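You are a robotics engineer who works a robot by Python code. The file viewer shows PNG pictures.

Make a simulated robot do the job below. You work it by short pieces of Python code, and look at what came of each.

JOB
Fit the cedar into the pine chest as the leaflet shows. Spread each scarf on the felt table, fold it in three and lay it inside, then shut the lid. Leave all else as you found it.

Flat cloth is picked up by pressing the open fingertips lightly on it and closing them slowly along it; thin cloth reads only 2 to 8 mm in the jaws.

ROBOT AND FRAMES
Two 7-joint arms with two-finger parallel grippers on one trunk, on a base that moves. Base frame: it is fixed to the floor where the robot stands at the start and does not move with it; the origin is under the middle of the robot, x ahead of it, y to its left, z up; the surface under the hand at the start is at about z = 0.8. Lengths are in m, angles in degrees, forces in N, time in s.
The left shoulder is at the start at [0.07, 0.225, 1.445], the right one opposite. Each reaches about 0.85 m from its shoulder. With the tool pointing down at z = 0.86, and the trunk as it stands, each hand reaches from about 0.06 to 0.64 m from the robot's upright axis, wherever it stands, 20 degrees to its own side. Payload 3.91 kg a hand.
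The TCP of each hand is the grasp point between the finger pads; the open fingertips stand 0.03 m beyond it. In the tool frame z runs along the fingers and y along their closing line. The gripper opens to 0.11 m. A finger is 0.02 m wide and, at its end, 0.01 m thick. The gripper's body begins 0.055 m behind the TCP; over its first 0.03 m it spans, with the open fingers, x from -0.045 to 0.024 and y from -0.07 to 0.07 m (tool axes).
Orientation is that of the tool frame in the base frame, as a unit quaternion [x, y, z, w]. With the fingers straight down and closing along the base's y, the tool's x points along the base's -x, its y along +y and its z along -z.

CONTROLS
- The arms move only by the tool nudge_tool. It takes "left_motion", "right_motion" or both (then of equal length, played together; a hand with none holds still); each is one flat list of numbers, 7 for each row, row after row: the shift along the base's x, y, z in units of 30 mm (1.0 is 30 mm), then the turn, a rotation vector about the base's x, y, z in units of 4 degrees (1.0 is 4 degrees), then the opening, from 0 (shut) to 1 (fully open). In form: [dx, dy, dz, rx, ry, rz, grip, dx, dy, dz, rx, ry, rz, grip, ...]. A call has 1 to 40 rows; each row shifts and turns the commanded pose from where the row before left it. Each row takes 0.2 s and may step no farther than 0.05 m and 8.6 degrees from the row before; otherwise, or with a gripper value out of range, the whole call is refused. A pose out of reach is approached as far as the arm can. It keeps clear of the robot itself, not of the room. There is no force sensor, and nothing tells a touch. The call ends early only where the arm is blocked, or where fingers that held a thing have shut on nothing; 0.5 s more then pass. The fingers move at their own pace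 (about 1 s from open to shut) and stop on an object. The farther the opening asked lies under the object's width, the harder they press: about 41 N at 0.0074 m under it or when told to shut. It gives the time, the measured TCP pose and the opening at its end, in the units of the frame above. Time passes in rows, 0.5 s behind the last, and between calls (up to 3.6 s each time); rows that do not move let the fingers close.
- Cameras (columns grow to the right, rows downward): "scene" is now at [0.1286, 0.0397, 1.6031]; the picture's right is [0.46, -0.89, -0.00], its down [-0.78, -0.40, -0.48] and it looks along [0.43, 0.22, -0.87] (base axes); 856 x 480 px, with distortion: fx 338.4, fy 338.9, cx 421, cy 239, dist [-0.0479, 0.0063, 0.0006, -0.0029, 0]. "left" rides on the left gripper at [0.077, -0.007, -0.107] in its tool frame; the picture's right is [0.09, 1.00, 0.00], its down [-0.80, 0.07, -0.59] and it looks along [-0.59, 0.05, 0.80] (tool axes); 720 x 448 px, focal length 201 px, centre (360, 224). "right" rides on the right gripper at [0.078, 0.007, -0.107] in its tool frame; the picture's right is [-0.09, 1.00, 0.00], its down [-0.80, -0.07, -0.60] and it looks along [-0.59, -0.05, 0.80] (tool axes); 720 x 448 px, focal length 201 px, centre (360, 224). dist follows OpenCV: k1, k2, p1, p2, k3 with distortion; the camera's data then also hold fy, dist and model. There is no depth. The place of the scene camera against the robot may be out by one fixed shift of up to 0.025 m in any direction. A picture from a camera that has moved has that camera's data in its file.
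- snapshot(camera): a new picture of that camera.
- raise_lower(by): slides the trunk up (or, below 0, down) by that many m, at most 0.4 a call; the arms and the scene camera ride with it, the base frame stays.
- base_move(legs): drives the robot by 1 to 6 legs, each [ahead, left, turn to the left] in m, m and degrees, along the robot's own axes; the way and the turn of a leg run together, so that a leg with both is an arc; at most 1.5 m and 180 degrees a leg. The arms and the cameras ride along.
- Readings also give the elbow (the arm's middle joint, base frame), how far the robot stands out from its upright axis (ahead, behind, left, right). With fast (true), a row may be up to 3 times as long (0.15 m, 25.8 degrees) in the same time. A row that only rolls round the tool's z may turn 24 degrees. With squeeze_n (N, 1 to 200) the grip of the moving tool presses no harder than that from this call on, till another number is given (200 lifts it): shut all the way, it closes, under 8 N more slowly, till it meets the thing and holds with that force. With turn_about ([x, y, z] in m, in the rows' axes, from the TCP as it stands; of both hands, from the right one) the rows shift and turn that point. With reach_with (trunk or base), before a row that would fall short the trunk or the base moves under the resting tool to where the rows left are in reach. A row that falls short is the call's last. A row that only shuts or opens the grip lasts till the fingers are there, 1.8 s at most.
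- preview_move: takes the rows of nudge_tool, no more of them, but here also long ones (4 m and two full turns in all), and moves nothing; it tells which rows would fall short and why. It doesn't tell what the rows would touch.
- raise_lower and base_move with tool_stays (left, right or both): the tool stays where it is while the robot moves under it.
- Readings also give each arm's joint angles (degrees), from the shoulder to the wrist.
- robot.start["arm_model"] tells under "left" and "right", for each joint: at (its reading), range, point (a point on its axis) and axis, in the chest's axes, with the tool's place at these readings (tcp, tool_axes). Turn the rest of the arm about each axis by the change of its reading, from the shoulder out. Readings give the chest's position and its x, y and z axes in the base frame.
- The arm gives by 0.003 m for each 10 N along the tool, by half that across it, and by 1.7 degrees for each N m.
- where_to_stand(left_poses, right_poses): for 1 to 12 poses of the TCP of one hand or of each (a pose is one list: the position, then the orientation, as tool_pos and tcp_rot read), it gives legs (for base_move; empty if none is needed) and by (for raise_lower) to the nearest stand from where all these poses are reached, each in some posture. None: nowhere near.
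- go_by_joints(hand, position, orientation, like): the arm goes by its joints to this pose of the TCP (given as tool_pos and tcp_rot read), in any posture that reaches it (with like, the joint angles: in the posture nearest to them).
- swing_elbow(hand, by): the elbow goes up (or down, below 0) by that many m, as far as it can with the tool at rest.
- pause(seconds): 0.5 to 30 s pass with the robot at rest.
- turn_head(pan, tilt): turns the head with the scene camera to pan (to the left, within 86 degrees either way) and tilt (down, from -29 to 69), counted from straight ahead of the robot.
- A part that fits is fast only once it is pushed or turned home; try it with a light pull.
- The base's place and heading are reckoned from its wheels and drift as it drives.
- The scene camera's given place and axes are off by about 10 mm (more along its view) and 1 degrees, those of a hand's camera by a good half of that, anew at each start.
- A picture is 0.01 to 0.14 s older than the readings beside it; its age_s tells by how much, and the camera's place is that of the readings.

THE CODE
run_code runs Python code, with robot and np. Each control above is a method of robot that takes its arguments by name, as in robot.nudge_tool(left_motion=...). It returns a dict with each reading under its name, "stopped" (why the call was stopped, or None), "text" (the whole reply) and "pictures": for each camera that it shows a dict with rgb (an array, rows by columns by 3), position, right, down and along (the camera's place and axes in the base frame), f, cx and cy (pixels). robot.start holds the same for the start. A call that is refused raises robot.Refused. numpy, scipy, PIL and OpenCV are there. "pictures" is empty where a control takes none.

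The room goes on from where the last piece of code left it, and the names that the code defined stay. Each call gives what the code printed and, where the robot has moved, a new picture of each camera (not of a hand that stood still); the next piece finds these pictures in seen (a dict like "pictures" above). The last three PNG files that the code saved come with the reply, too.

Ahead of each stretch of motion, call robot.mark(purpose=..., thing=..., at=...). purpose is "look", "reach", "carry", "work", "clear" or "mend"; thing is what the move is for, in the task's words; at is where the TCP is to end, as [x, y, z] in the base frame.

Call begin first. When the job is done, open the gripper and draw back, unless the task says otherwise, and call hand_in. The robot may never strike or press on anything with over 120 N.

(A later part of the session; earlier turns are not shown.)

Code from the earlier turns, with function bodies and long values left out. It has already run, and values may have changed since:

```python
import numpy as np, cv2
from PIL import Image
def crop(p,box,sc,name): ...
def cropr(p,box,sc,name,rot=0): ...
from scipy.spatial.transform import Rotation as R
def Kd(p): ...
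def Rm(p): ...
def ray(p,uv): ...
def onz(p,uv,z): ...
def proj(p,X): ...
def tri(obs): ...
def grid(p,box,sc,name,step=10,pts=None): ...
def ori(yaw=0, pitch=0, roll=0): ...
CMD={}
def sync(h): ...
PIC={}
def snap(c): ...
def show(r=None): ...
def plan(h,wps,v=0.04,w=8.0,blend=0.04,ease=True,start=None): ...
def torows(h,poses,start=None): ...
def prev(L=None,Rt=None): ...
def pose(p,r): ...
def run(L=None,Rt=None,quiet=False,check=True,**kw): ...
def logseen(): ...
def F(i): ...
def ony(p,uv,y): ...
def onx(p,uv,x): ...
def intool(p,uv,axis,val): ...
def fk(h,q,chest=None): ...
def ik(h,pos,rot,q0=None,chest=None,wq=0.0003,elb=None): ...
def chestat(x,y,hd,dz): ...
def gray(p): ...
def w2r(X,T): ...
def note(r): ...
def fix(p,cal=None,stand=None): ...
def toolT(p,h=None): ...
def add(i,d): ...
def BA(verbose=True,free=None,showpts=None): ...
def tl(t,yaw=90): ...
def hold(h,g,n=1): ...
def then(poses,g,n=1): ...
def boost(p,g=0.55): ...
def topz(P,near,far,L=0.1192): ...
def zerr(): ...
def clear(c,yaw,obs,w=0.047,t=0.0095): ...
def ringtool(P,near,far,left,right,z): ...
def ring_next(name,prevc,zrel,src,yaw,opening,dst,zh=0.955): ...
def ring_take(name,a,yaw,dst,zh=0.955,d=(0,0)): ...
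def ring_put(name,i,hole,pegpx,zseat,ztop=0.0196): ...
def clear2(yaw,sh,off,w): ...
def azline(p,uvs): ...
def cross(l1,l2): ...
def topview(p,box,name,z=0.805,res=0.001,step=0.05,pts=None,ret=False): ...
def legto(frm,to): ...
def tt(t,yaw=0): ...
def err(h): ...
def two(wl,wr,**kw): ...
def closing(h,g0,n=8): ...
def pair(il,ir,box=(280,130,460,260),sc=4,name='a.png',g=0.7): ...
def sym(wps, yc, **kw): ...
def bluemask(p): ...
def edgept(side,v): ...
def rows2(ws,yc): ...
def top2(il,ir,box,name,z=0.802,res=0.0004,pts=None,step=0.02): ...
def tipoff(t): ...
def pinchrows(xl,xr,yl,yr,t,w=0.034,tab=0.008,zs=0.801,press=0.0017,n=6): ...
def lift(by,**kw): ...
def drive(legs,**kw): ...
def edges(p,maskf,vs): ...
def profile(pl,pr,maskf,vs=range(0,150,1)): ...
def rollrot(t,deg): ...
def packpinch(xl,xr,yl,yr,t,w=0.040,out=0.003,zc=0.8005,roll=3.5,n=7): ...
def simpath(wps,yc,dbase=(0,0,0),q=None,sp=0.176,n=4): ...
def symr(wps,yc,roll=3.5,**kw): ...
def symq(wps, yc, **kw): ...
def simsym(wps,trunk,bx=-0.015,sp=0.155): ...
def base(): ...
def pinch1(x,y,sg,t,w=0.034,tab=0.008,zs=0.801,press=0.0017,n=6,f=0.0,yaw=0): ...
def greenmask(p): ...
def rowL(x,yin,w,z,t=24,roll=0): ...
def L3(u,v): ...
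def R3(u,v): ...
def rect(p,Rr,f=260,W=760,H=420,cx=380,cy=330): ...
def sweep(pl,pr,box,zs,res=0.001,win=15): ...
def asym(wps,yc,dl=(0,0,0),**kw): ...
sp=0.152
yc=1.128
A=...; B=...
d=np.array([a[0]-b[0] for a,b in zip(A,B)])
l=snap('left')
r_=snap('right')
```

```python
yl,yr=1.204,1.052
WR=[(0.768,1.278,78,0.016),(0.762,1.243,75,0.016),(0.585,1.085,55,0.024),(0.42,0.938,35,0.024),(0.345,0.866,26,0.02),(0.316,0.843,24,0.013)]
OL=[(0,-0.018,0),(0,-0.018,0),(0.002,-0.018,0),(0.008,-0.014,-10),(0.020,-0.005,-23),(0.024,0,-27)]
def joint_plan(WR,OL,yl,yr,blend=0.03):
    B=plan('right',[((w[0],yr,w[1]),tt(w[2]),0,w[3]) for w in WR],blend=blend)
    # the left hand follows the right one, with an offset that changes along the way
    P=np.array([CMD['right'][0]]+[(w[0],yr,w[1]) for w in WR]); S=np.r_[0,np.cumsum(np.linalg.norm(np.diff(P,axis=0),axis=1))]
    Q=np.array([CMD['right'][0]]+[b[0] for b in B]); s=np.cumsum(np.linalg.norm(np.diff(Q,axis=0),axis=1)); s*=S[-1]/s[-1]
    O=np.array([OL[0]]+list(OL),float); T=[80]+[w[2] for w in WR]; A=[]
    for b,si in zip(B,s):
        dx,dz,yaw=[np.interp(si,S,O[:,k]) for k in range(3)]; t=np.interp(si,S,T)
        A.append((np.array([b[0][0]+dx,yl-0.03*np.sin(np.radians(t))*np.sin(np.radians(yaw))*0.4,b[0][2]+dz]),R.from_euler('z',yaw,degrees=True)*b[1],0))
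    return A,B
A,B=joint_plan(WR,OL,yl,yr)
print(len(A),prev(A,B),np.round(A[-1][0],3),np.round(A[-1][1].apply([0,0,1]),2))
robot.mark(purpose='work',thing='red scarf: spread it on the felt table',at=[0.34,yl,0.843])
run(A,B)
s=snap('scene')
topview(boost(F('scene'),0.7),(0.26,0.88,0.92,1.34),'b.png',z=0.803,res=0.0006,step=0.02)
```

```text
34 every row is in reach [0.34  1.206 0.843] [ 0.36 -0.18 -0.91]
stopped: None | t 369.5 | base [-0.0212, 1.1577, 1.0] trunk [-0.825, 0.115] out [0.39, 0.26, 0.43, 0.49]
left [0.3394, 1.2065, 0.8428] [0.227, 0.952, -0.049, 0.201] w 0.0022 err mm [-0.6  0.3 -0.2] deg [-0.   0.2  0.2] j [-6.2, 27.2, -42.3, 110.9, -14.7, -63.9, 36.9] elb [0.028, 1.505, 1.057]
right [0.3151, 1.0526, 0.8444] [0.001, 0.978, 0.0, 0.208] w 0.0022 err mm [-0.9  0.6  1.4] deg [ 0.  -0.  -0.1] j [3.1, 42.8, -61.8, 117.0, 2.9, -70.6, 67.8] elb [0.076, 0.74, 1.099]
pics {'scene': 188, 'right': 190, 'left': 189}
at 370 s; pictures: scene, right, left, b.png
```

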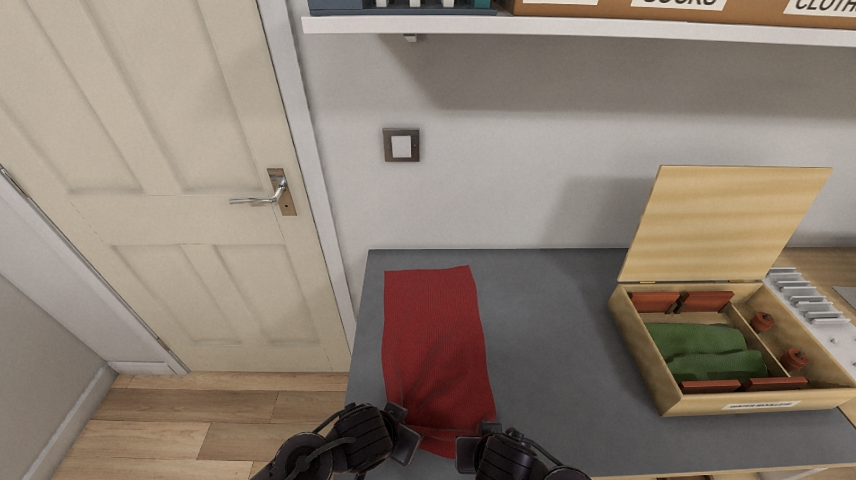

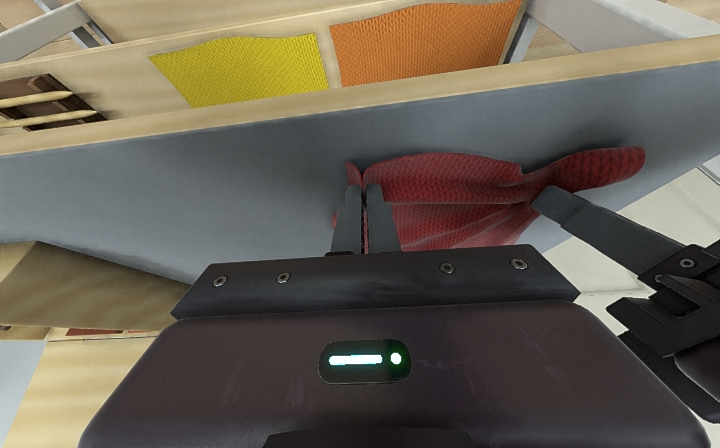

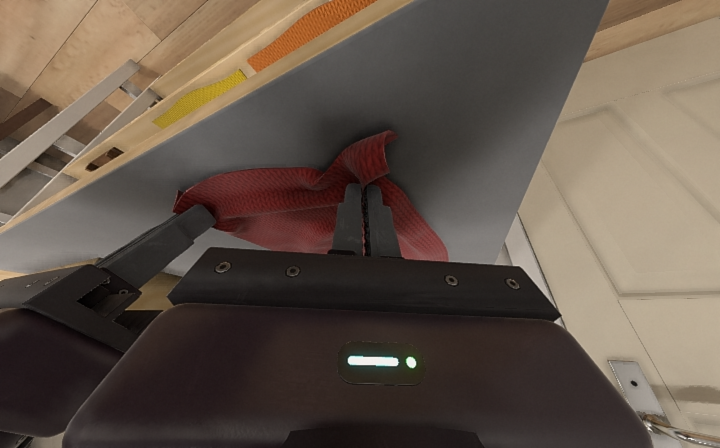

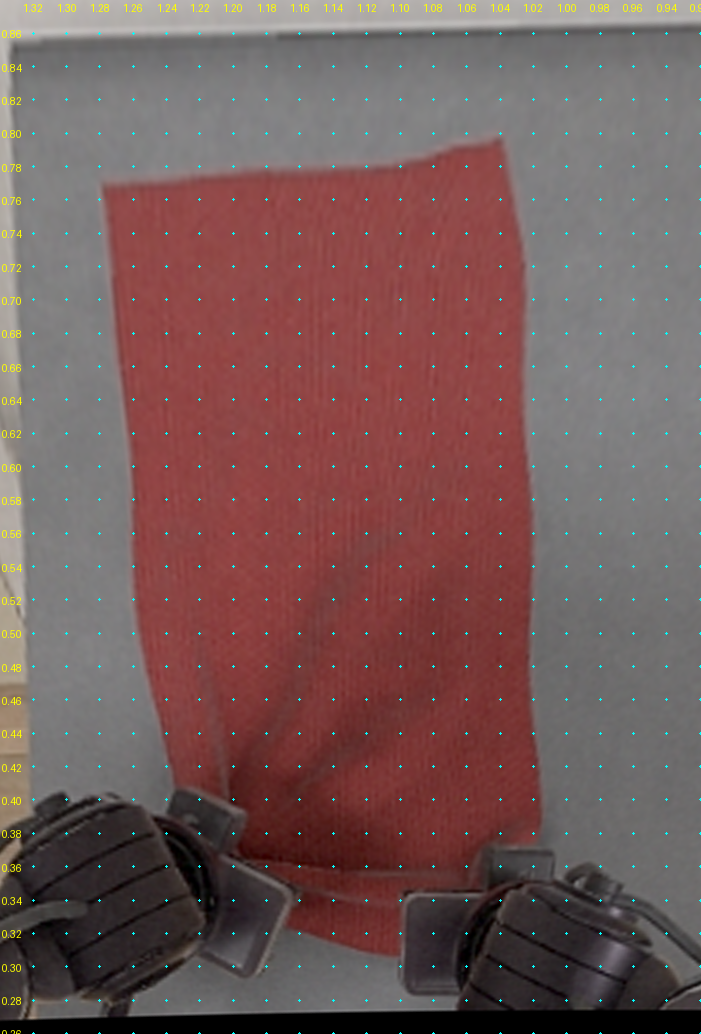

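```python
RL=R.from_euler('z',-27,degrees=True)*tt(24)
Lr=[(np.array([0.340,1.207,0.840]),RL,0),(np.array([0.340,1.208,0.835]),RL,0),(np.array([0.340,1.208,0.8318]),RL,0),(np.array([0.340,1.208,0.8313]),RL,0)]
Rr=[(np.array([0.310,1.052,0.840]),tt(24),0),(np.array([0.302,1.052,0.835]),tt(24),0),(np.array([0.300,1.052,0.831]),tt(24),0),(np.array([0.300,1.052,0.8300]),tt(24),0)]
for k in range(1,6):
    a=k/5; w=0.042*a
    Lr.append((np.array([0.340-0.009*a,1.208+0.0185*a,0.8313]),RL,w/0.11)); Rr.append((np.array([0.300,1.052-0.020*a,0.8300]),tt(24),w/0.11))
Lr.append(Lr[-1]); Rr.append(Rr[-1])
for dz,yaw,t,dx,w in((0.007,-27,24,0,0.042),(0.020,-24,25,-0.002,0.040),(0.032,-17,26,-0.008,0.038),(0.037,-9,27,-0.016,0.037),(0.037,-2,27,-0.022,0.036)):
    Lr.append((np.array([0.331+dx,1.2265,0.8313+dz]),R.from_euler('z',yaw,degrees=True)*tt(t),w/0.11)); Rr.append((np.array([0.300,1.032,0.8300+dz]),tt(t),w/0.11))
robot.mark(purpose='clear',thing='red scarf: let go, spread flat',at=[0.309,1.2265,0.868])
run(Lr,Rr)
s=snap('scene'); l=snap('left'); r_=snap('right')
il,ir=PIC['left']['id'],PIC['right']['id']
top2(il,ir,(0.25,0.42,0.97,1.30),'a.png',z=0.801,res=0.0003)
topview(boost(F('scene'),0.7),(0.26,0.88,0.92,1.34),'b.png',z=0.803,res=0.0006,step=0.02)
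```

```text
stopped: None | t 373.5 | base [-0.0212, 1.1577, 1.0] trunk [-0.825, 0.115] out [0.36, 0.26, 0.46, 0.52]
left [0.3086, 1.227, 0.8676] [0.016, 0.972, -0.002, 0.234] w 0.035 err mm [-0.4  0.5 -0.7] deg [ 0.2 -0.1  0.2] j [8.9, 38.0, -75.1, 117.9, 32.4, -73.7, 44.1] elb [0.0859, 1.55, 1.086]
right [0.2999, 1.0328, 0.8682] [0.0, 0.972, 0.002, 0.233] w 0.0377 err mm [-0.1  0.8  1.2] deg [0.2 0.  0.1] j [8.1, 51.4, -71.9, 124.0, 13.7, -70.0, 66.8] elb [0.089, 0.708, 1.131]
pics {'scene': 191, 'right': 190, 'left': 189}
at 373 s; pictures: scene, right, left, a.png, b.png
```

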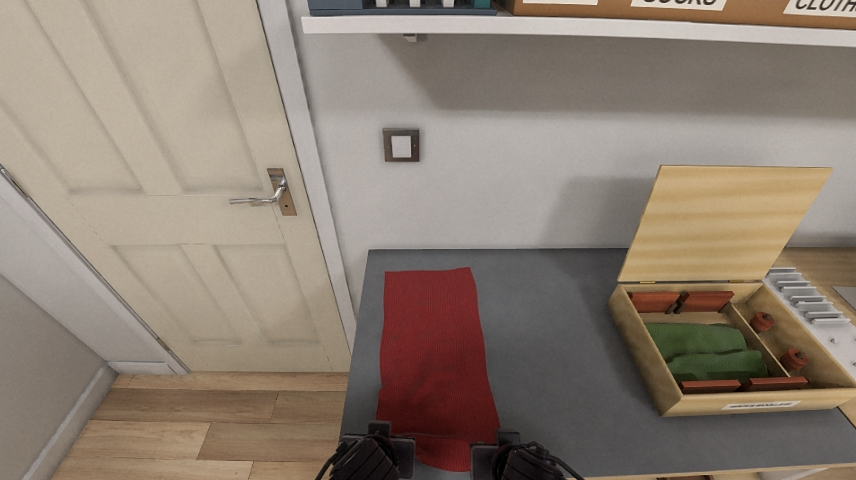

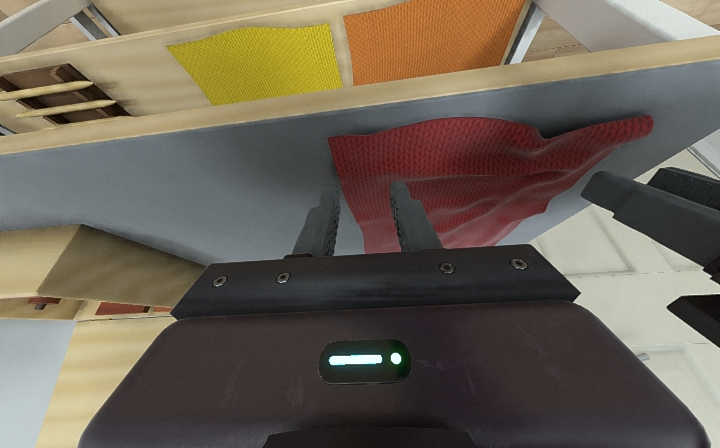

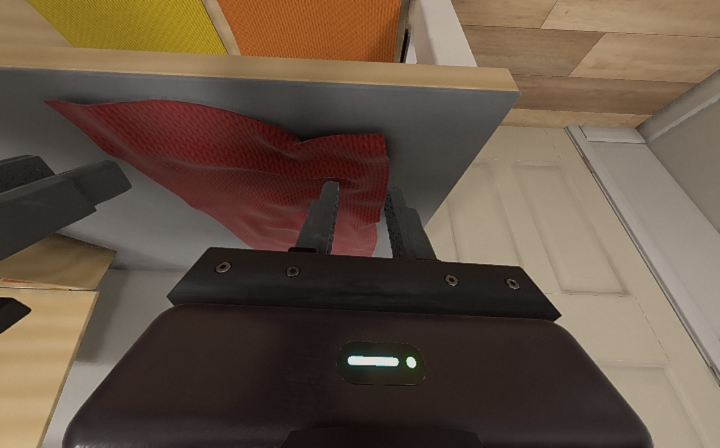

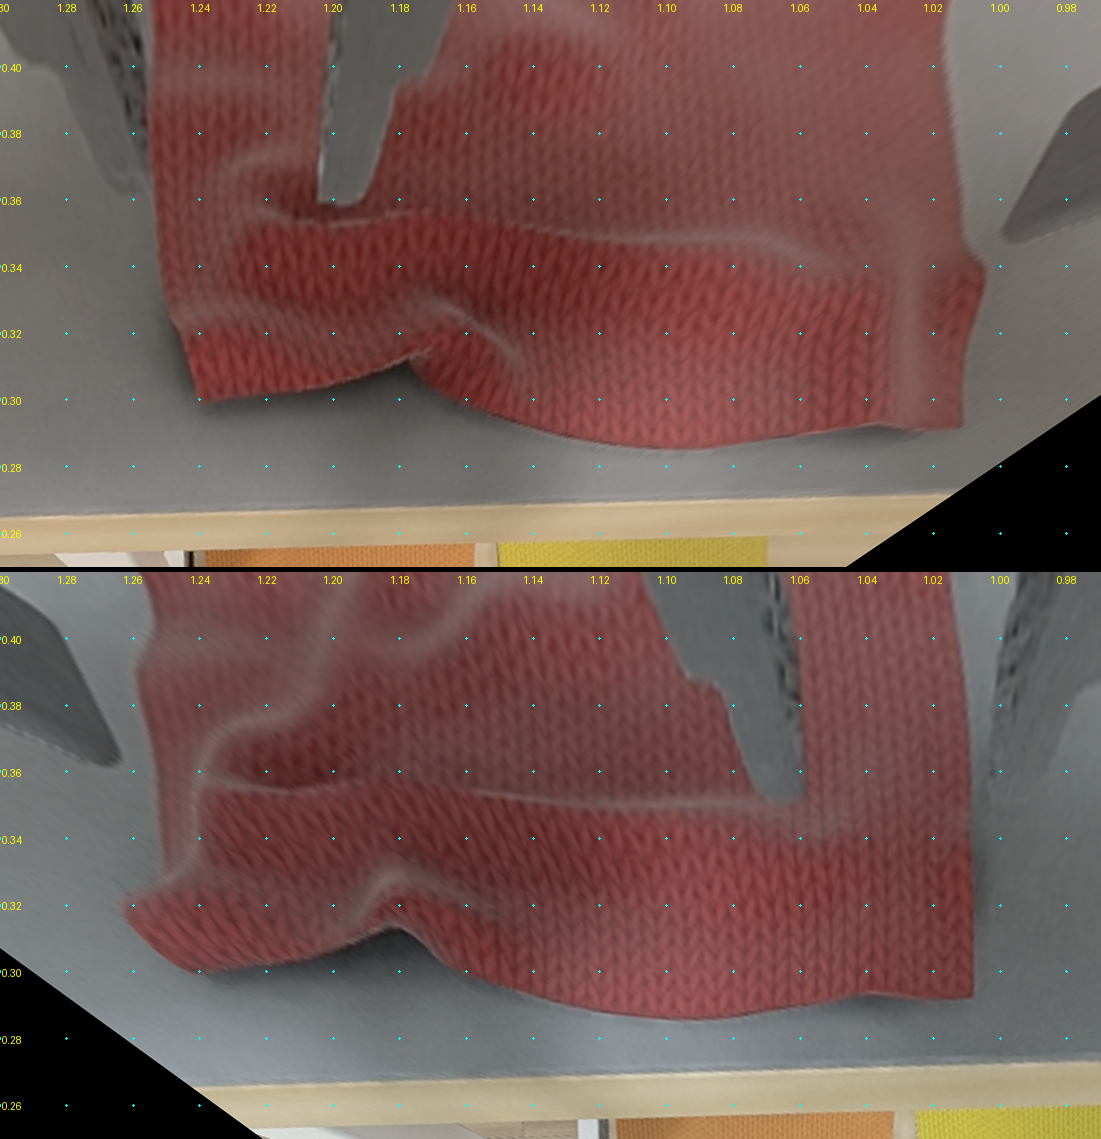

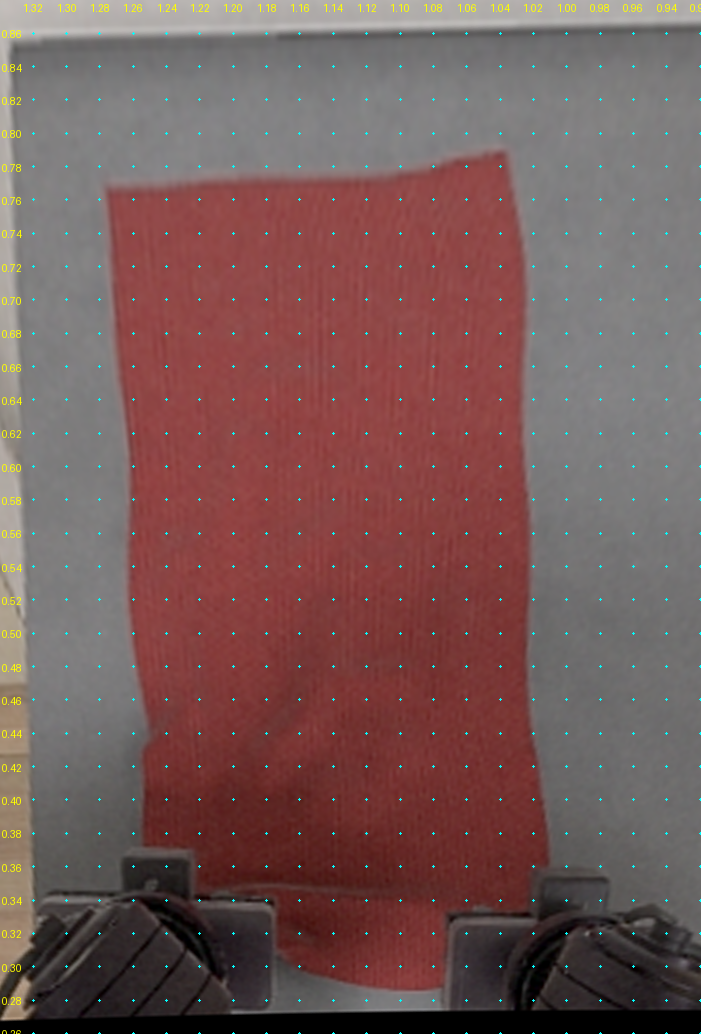

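```python
dl,cl=pinch1(0.3105,1.243-0.0005,1,26,w=0.036,tab=0.011,press=0.0015,n=7,f=1.0)
dr,cr=pinch1(0.305,1.009-0.0008,-1,26,w=0.036,tab=0.011,press=0.0030,n=7,f=1.0)
g=0.036/0.11
cL=dl[-1][0]; cR=dr[-1][0]
Lr=[(cL+[0.001,0.005,0.024],tt(26),g)]+dl+[dl[-1]]; Rr=[(cR+[0,-0.002,0.024],tt(26),g)]+dr+[dr[-1]]
dL=np.array([-0.020,0.008,0]); dR=np.array([-0.006,0,0])
for a in(0.2,0.5,0.8,1): Lr.append((cL+dL*a,tt(26),g)); Rr.append((cR+dR*a,tt(26),g))
robot.mark(purpose='work',thing='red scarf: smooth it flat',at=[float(v) for v in cL+dL])
run(Lr,Rr)
s=snap('scene'); l=snap('left'); r_=snap('right')
il,ir=PIC['left']['id'],PIC['right']['id']
grid(boost(F(il),0.7),(280,130,440,260),6,'a.png',10)
grid(boost(F(ir),0.7),(280,130,440,260),6,'c.png',10)
topview(boost(F('scene'),0.7),(0.26,0.88,0.92,1.34),'b.png',z=0.803,res=0.0006,step=0.02)
```

```text
stopped: None | t 375.7 | base [-0.0211, 1.1576, 1.0] trunk [-0.825, 0.115] out [0.34, 0.26, 0.45, 0.51]
left [0.2884, 1.2207, 0.8331] [0.0, 0.974, -0.001, 0.227] w 0.0348 err mm [ 2.1 -0.8  2.3] deg [-0.1 -0.2 -0. ] j [9.3, 36.1, -80.8, 112.7, 36.7, -70.6, 46.5] elb [0.087, 1.542, 1.08]
right [0.2968, 1.0383, 0.8327] [0.001, 0.974, 0.001, 0.228] w 0.0348 err mm [2.  1.1 3.4] deg [ 0.1 -0.3 -0.1] j [9.9, 48.5, -76.2, 117.5, 15.6, -66.8, 67.4] elb [0.096, 0.719, 1.121]
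pics {'scene': 192, 'right': 194, 'left': 193}
at 376 s; pictures: scene, right, left, a.png, c.png, b.png
```

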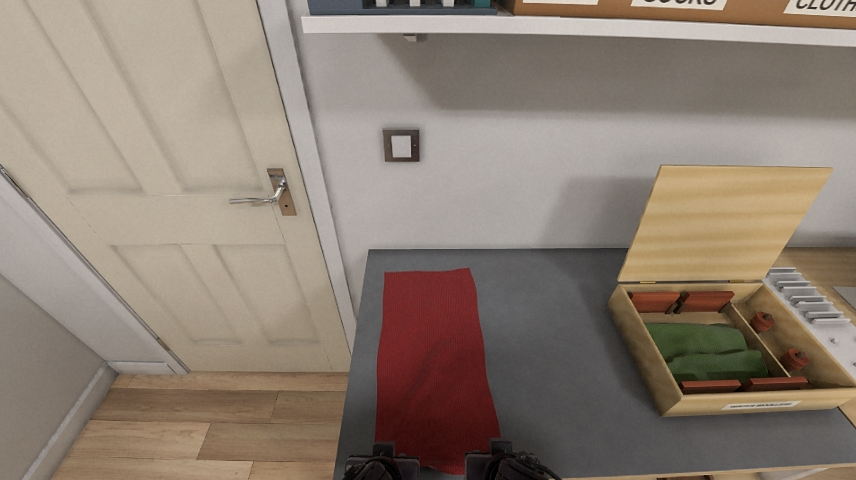

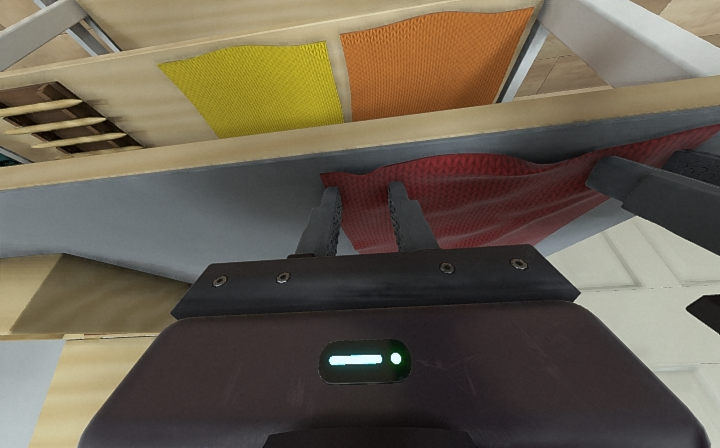

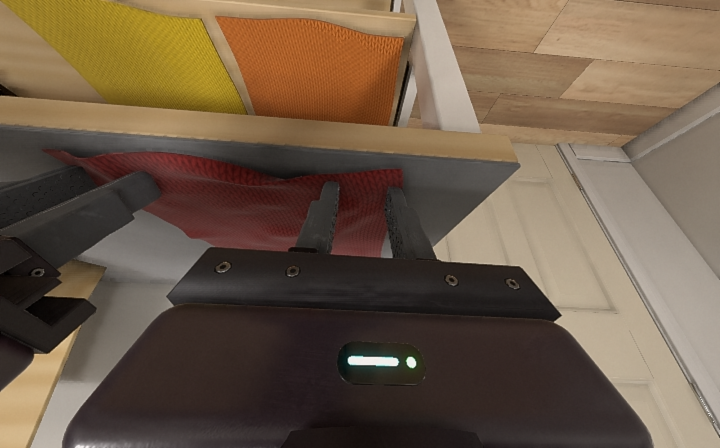

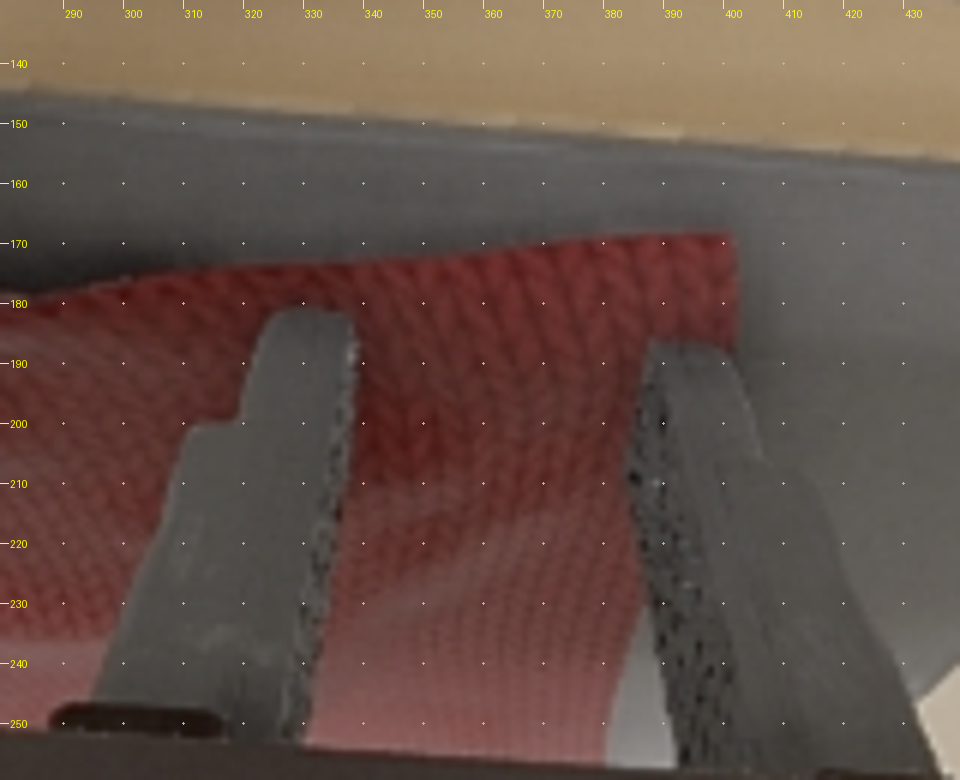

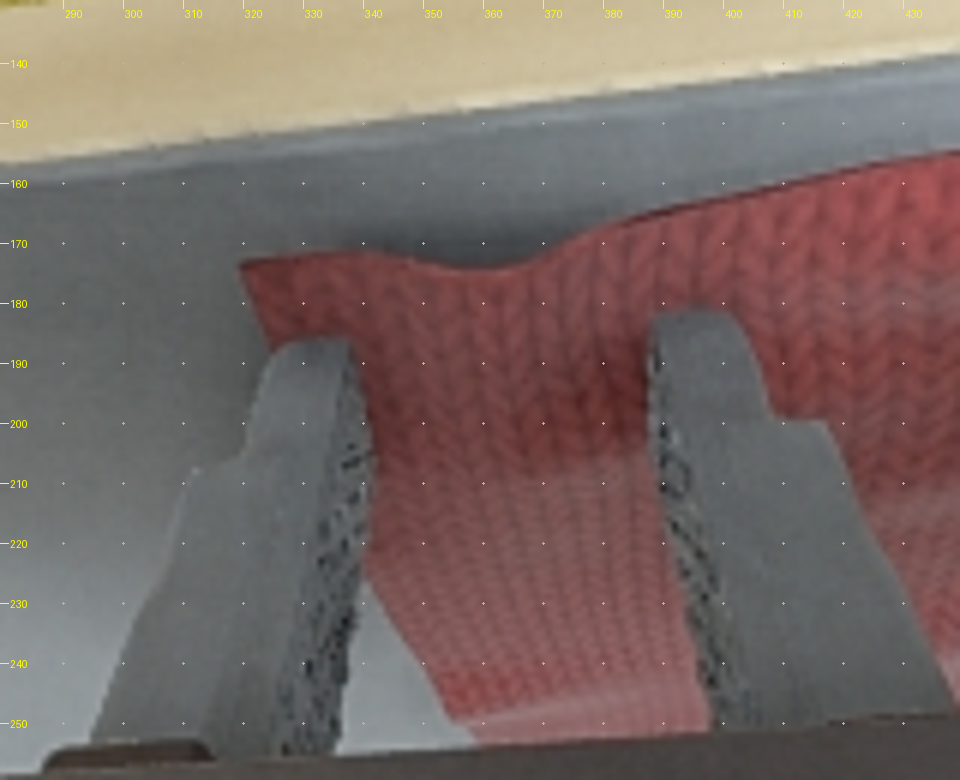

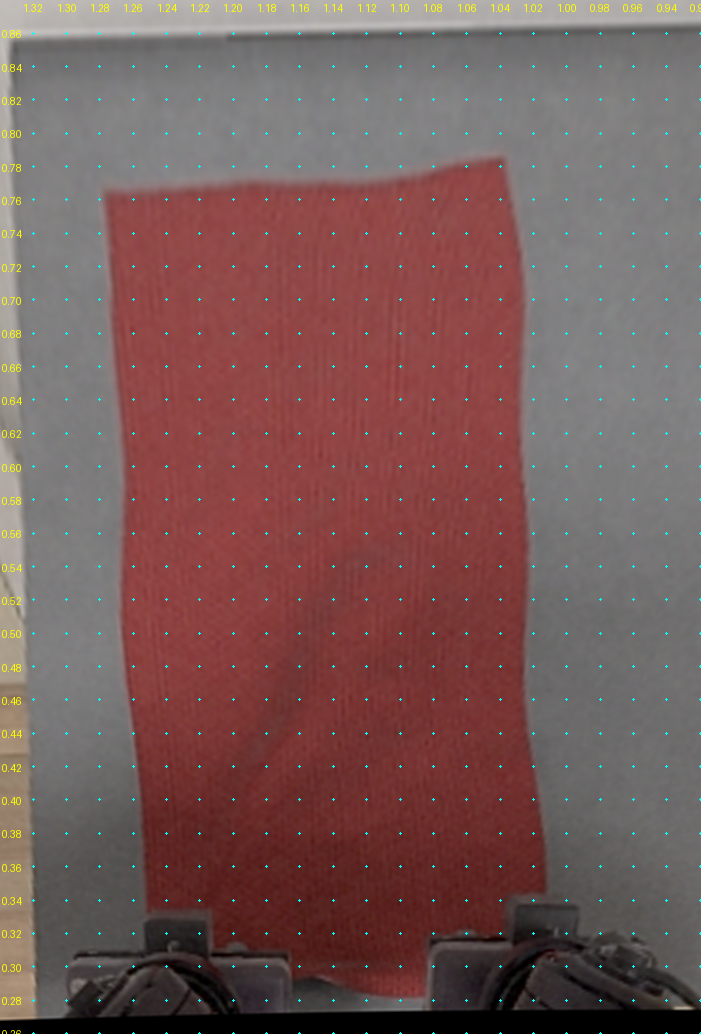

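```python
cL=CMD['left'][0].copy()+[0.0015,0,-0.0005]; cR=CMD['right'][0].copy()+[0.0015,0,0]
w=0.036; Lr=[];Rr=[]
for k,gk in zip(range(8),[0.4,0.75,0.9,1,1,1,1,1]):
    ww=w*(1-(k+1)/8); m=min(w-ww,w-0.004)/2*gk
    Lr.append((cL+[0,-0.8*m,0],tt(26),ww/0.11)); Rr.append((cR+[0,0.9*m,0],tt(26),ww/0.11))
Lr.append(Lr[-1]);Rr.append(Rr[-1])
robot.mark(purpose='reach',thing='red scarf: near corners, to fold it',at=[float(v) for v in Lr[-1][0]])
run(Lr,Rr)
l=snap('left'); r_=snap('right')
grid(boost(F('left'),0.7),(300,140,440,260),6,'b.png',10)
grid(boost(F('right'),0.7),(285,140,425,260),6,'c.png',10)
```

```text
stopped: None | t 378.4 | base [-0.0212, 1.1577, 1.0] trunk [-0.825, 0.115] out [0.34, 0.26, 0.44, 0.5]
left [0.2878, 1.2089, 0.8331] [0.0, 0.974, 0.002, 0.225] w 0.0022 err mm [-0.   0.2  2.8] deg [ 0.2 -0.   0.1] j [11.2, 33.7, -82.8, 111.2, 38.3, -72.4, 46.1] elb [0.096, 1.531, 1.075]
right [0.2962, 1.0527, 0.8327] [-0.002, 0.974, -0.002, 0.227] w 0.0022 err mm [-0.1  1.1  3.4] deg [-0.3 -0.2  0.2] j [11.8, 45.8, -78.5, 116.4, 17.3, -68.8, 66.2] elb [0.104, 0.73, 1.112]
pics {'scene': 195, 'right': 197, 'left': 196}
at 378 s; pictures: scene, right, left, b.png, c.png
```

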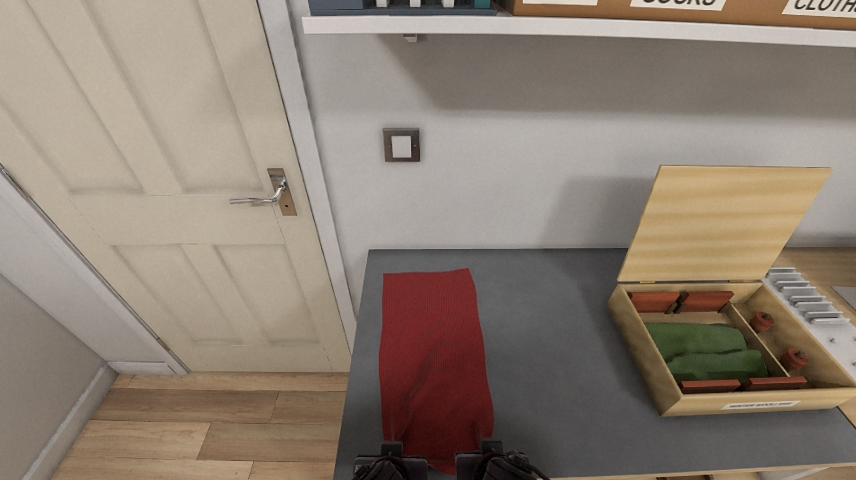

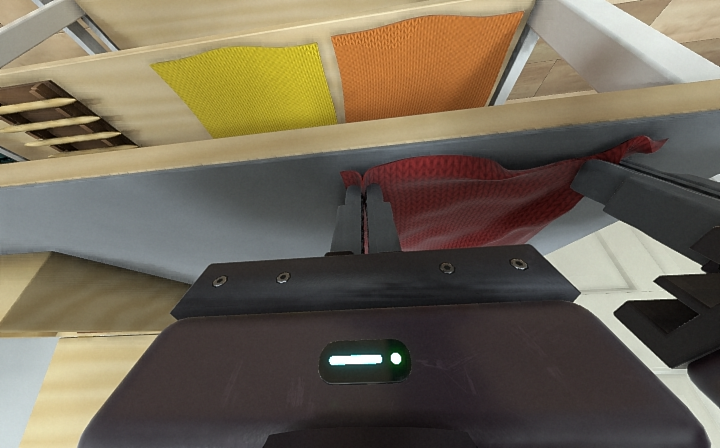

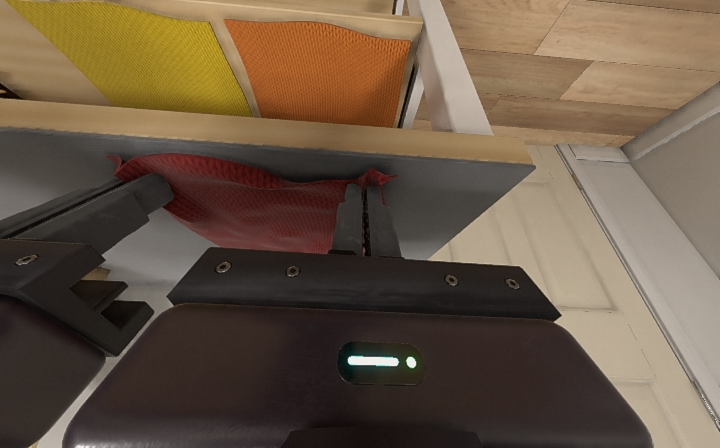

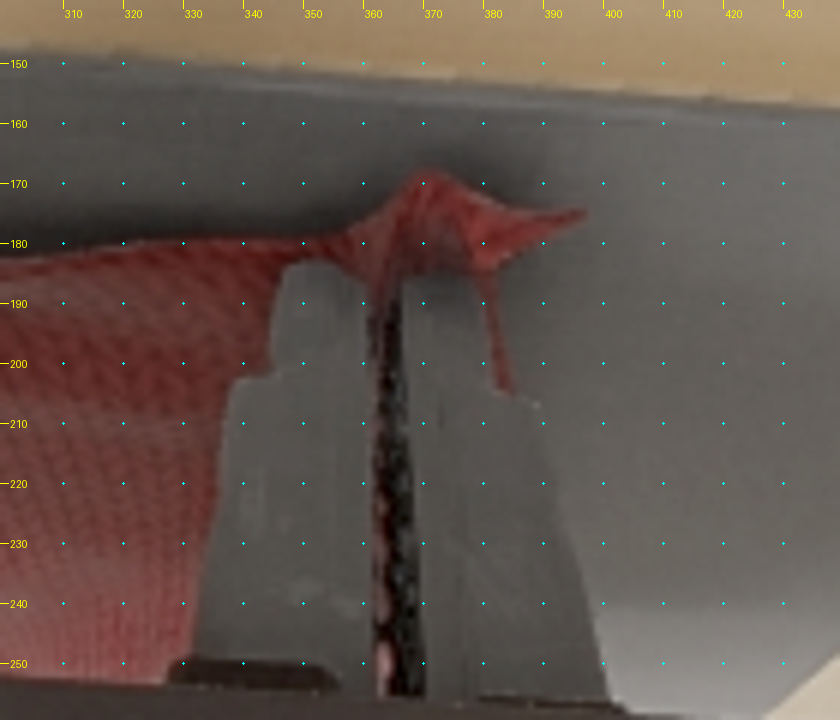

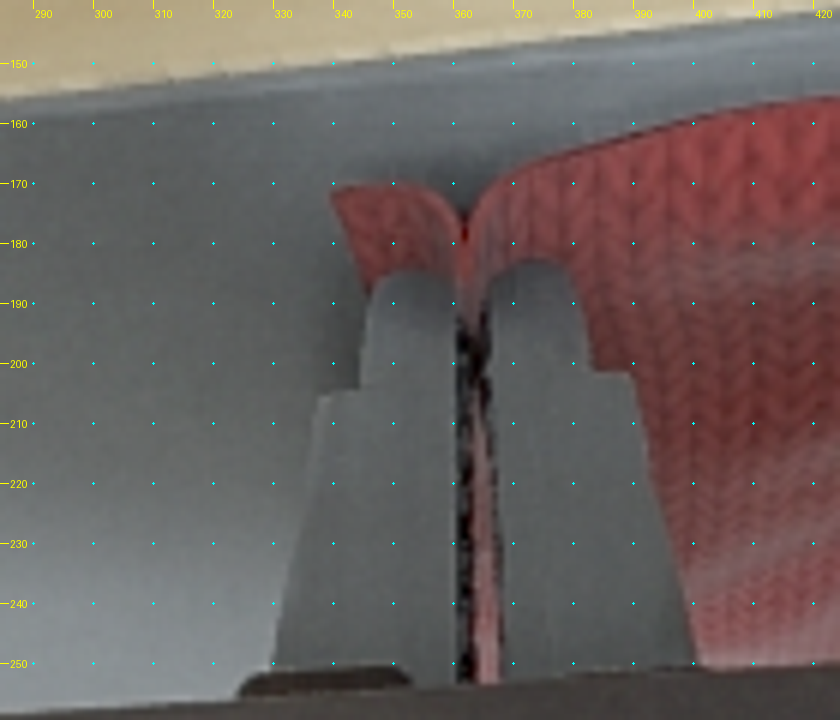

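```python
def symy(wps,ycs,yaw,**kw):
    # (x, spacing, z, tilt, roll, grip[, v]) about centres ycs, the pair turned by yaw
    Rz=R.from_euler('z',yaw,degrees=True); ycs=ycs if np.ndim(ycs) else [ycs]*len(wps)
    f=lambda sg:[(np.array([w[0],y,w[2]])+Rz.apply([0,sg*w[1]/2,0]),Rz*rollrot(w[3],-sg*w[4]),w[5])+tuple(w[6:]) for w,y in zip(wps,ycs)]
    return two(f(1),f(-1),**kw)
yaw=3.2; sp=0.156
A,B=symy([(0.305,sp,0.852,27,0,0,0.014),(0.44,sp,0.975,41,0,0,0.026),(0.577,sp,1.103,54,0,0,0.026)],[1.131,1.137,1.143],yaw,blend=0.03)
robot.mark(purpose='work',thing='red scarf: fold in three',at=[0.573,1.221,1.103])
run(A,B)
```

```text
stopped: None | t 382.5 | base [-0.0212, 1.1577, 1.0] trunk [-0.825, 0.115] out [0.63, 0.26, 0.39, 0.42]
left [0.5722, 1.2212, 1.1027] [-0.026, 0.891, 0.011, 0.452] w 0.002 err mm [-0.4  0.3 -0.3] deg [-0.2  0.2  0. ] j [33.5, 21.3, -53.7, 107.4, 29.4, -78.4, 29.2] elb [0.211, 1.477, 1.099]
right [0.5805, 1.0659, 1.1041] [-0.025, 0.891, 0.01, 0.452] w 0.0022 err mm [-0.9  0.8  1.1] deg [-0.3  0.2 -0.1] j [26.5, 25.3, -36.2, 111.2, -10.7, -73.1, 51.9] elb [0.191, 0.815, 1.091]
pics {'scene': 195, 'right': 199, 'left': 198}
at 383 s; pictures: scene, right, left
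```

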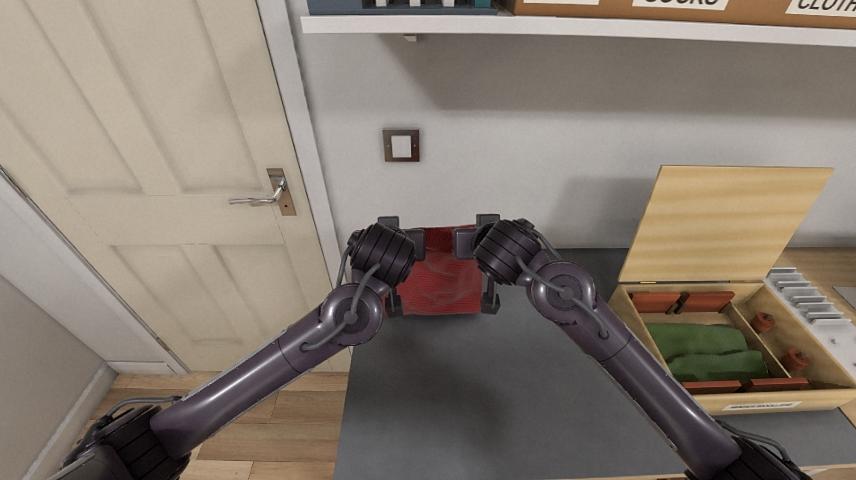

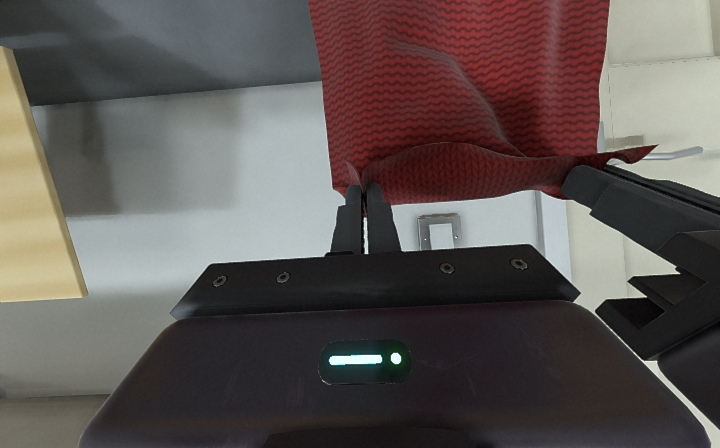

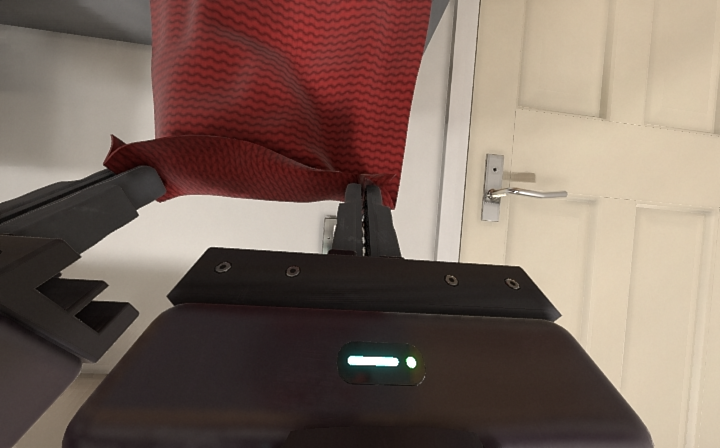

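```python
s=snap('scene')
topview(boost(F('scene'),0.7),(0.5,0.9,0.90,1.40),'tv.png',res=0.0005)
```

```text
at 384 s; pictures: tv.png
```

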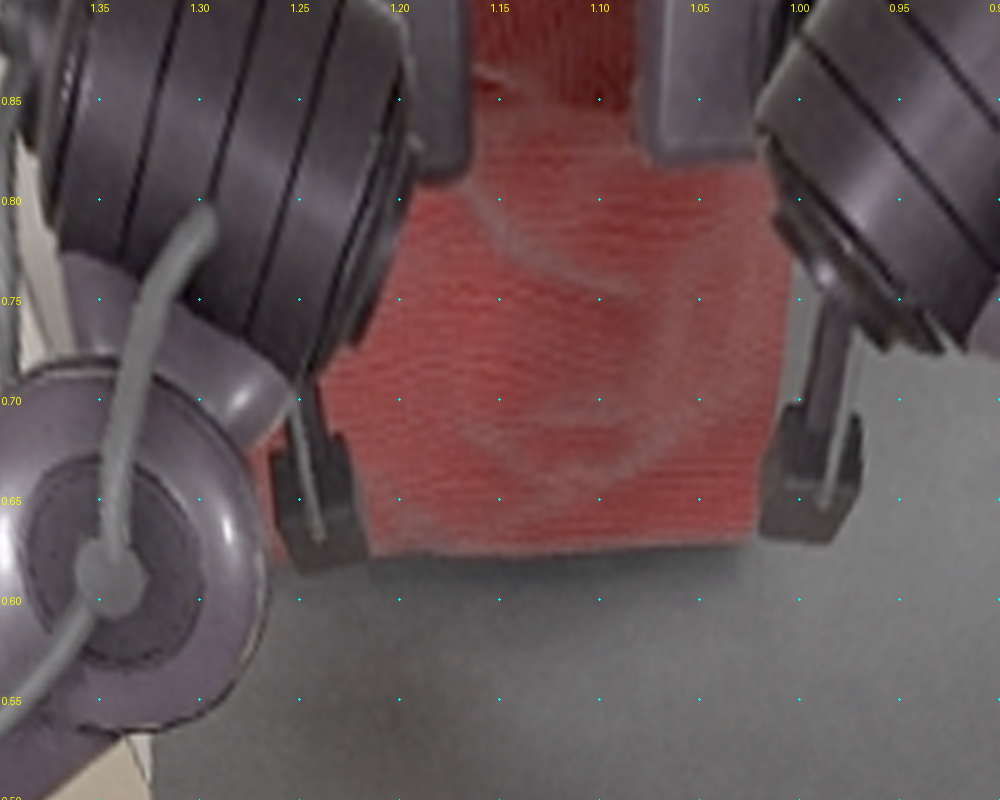

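```python
A,B=symy([(0.607,sp,1.082,52,0,0,0.024),(0.751,sp,0.944,40,0,0,0.024)],[1.145,1.153],yaw,blend=0.02)
print(prev(A,B))
run(A,B)
s=snap('scene'); l=snap('left'); r_=snap('right')
topview(boost(F('scene'),0.7),(0.5,0.9,0.90,1.40),'tv.png',res=0.0005)
def redmask(p):
    a=p['rgb'].astype(int); return (a[...,0]>a[...,1]*1.6+5)&(a[...,0]>a[...,2]*1.6+5)
res=profile(F('left'),F('right'),redmask)
for k in res: print(k); print(np.round(res[k][::2],3))
```

```text
every row is in reach
stopped: None | t 387.4 | base [-0.0212, 1.1577, 1.0] trunk [-0.825, 0.115] out [0.8, 0.26, 0.29, 0.29]
left [0.7466, 1.2307, 0.9429] [-0.027, 0.939, 0.009, 0.344] w 0.002 err mm [-0.  -0.2 -1.1] deg [-0.1 -0.2  0.1] j [49.1, -6.8, -27.5, 35.9, 4.8, -47.2, 26.7] elb [0.281, 1.339, 1.15]
right [0.7558, 1.0761, 0.944] [-0.024, 0.938, 0.01, 0.344] w 0.0022 err mm [0.4 1.  0. ] deg [ 0.1 -0.3 -0.2] j [52.1, 0.7, -35.6, 36.4, -11.7, -43.9, 41.7] elb [0.298, 0.942, 1.159]
pics {'scene': 200, 'right': 199, 'left': 198}
right edge
[[0.754 1.031 0.798 0.   ]
 [0.766 1.033 0.797 0.   ]
 [0.775 1.037 0.803 0.   ]
 [0.777 1.044 0.819 0.   ]
 [0.784 1.045 0.831 0.   ]
 [0.792 1.045 0.844 0.   ]
 [0.808 1.044 0.851 0.   ]
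 [0.775 1.053 0.893 0.011]]
left edge
[[0.706 1.282 0.811 0.024]
 [0.715 1.283 0.811 0.015]
 [0.725 1.283 0.815 0.005]
 [0.733 1.281 0.823 0.   ]
 [0.742 1.279 0.831 0.   ]
 [0.752 1.277 0.84  0.   ]
 [0.761 1.276 0.85  0.   ]
 [0.768 1.273 0.865 0.   ]]
at 387 s; pictures: scene, right, left, tv.png
```

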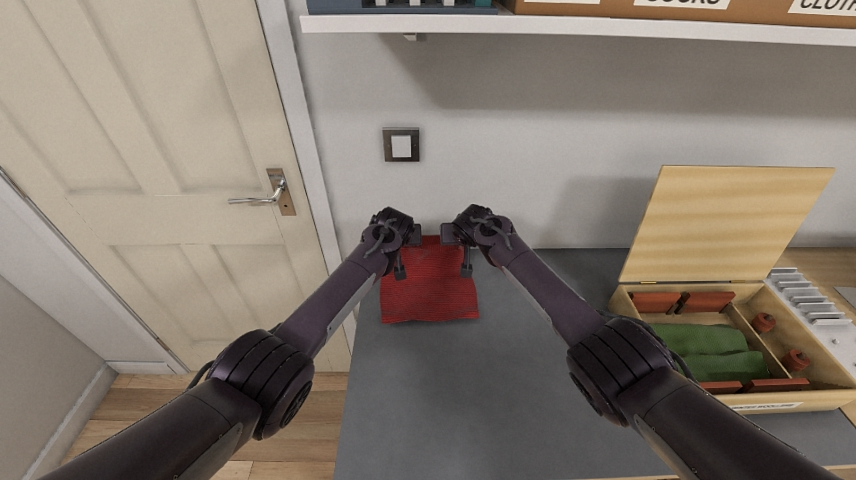

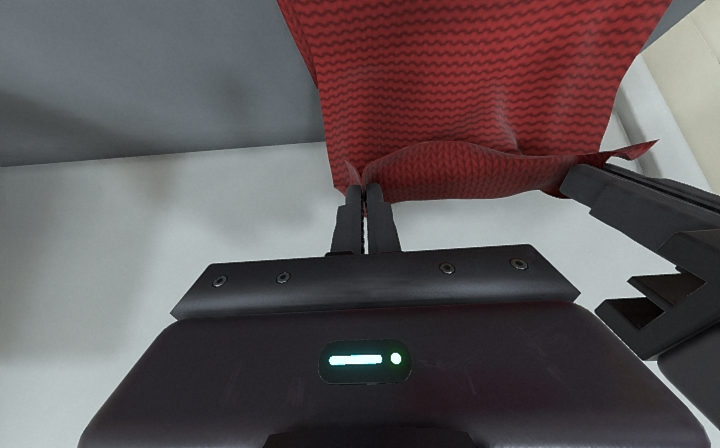

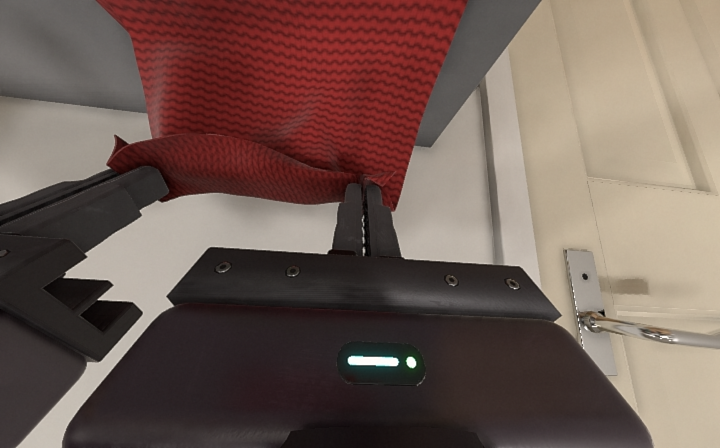

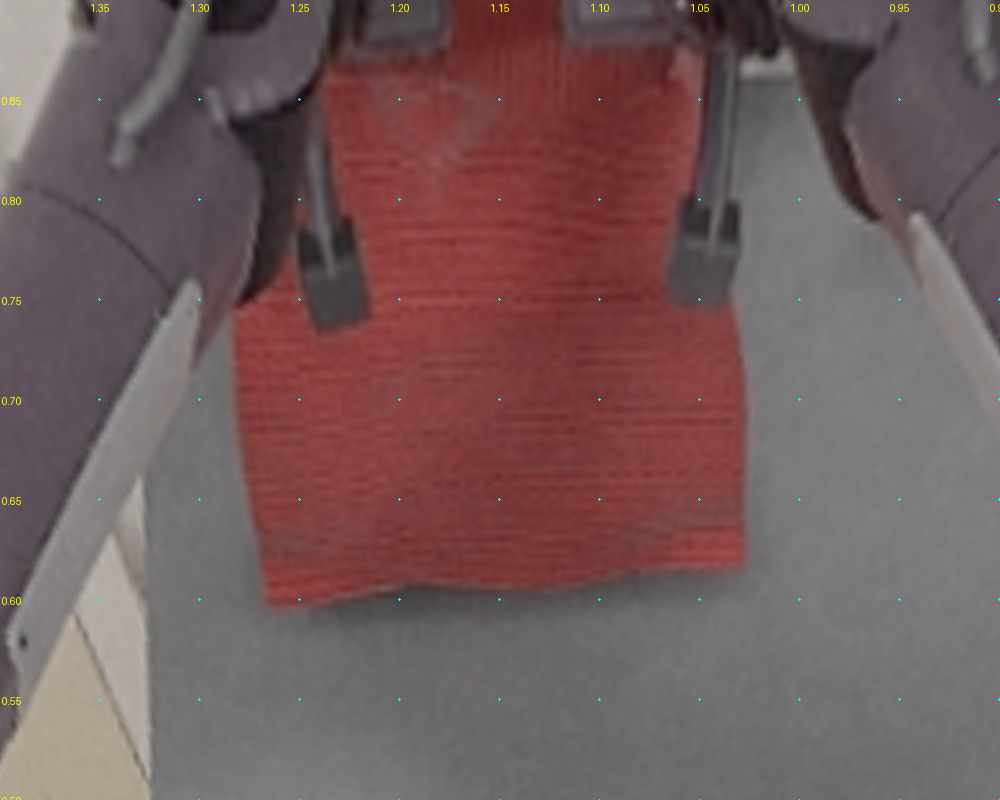

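```python
yaw=4.2; yc=1.1468; x0=0.6145
A,B=symy([(0.732,sp,0.921,38,0,0,0.02),(0.654,sp,0.868,28,0,0,0.02),(x0,sp,0.845,25,0,0,0.014)],[1.153,1.149,yc],yaw,blend=0.03)
def rowsy(ws,yc,yaw,dzl=0,dzr=0):
    Rz=R.from_euler('z',yaw,degrees=True)
    f=lambda sg,dz:[(np.array([w[0],yc,w[2]+dz])+Rz.apply([0,sg*w[1]/2,0]),Rz*tt(w[3]),w[4]/0.11) for w in ws]
    return f(1,dzl),f(-1,dzr)
zp=0.8335
ws=[(x0,sp,0.838,25,0),(x0,sp,zp+0.0006,25,0),(x0,sp,zp,25,0)]
for k in range(1,6):
    w=0.039*k/5; ws.append((x0,sp+min(w,0.035),zp,25,w))
ws+=[(x0,sp+0.036,zp,25,0.040),(x0,sp+0.037,0.840,25,0.040),(x0+0.002,sp+0.043,0.852,24,0.040),(x0+0.004,sp+0.049,0.860,24,0.040)]
A2,B2=rowsy(ws,yc,yaw,0.0003,-0.0004)
run(A+A2,B+B2)
s=snap('scene'); l=snap('left'); r_=snap('right')
il,ir=PIC['left']['id'],PIC['right']['id']
top2(il,ir,(0.57,0.81,0.98,1.33),'a.png',z=0.805,res=0.0004)
```

```text
stopped: None | t 392.9 | base [-0.0212, 1.1577, 1.0] trunk [-0.825, 0.115] out [0.67, 0.26, 0.29, 0.34]
left [0.6099, 1.249, 0.8595] [-0.037, 0.977, 0.01, 0.208] w 0.0393 err mm [-1.1 -0.  -0.8] deg [ 0.2 -0.   0.2] j [26.2, -0.3, -25.7, 63.7, 2.0, -66.3, 27.0] elb [0.194, 1.373, 1.069]
right [0.6253, 1.0452, 0.86] [-0.036, 0.977, 0.008, 0.208] w 0.0387 err mm [-0.7  0.6  0.4] deg [ 0. -0.  0.] j [32.0, 9.2, -28.6, 61.0, -26.9, -60.1, 48.6] elb [0.224, 0.895, 1.087]
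pics {'scene': 201, 'right': 203, 'left': 202}
at 393 s; pictures: scene, right, left, a.png
```

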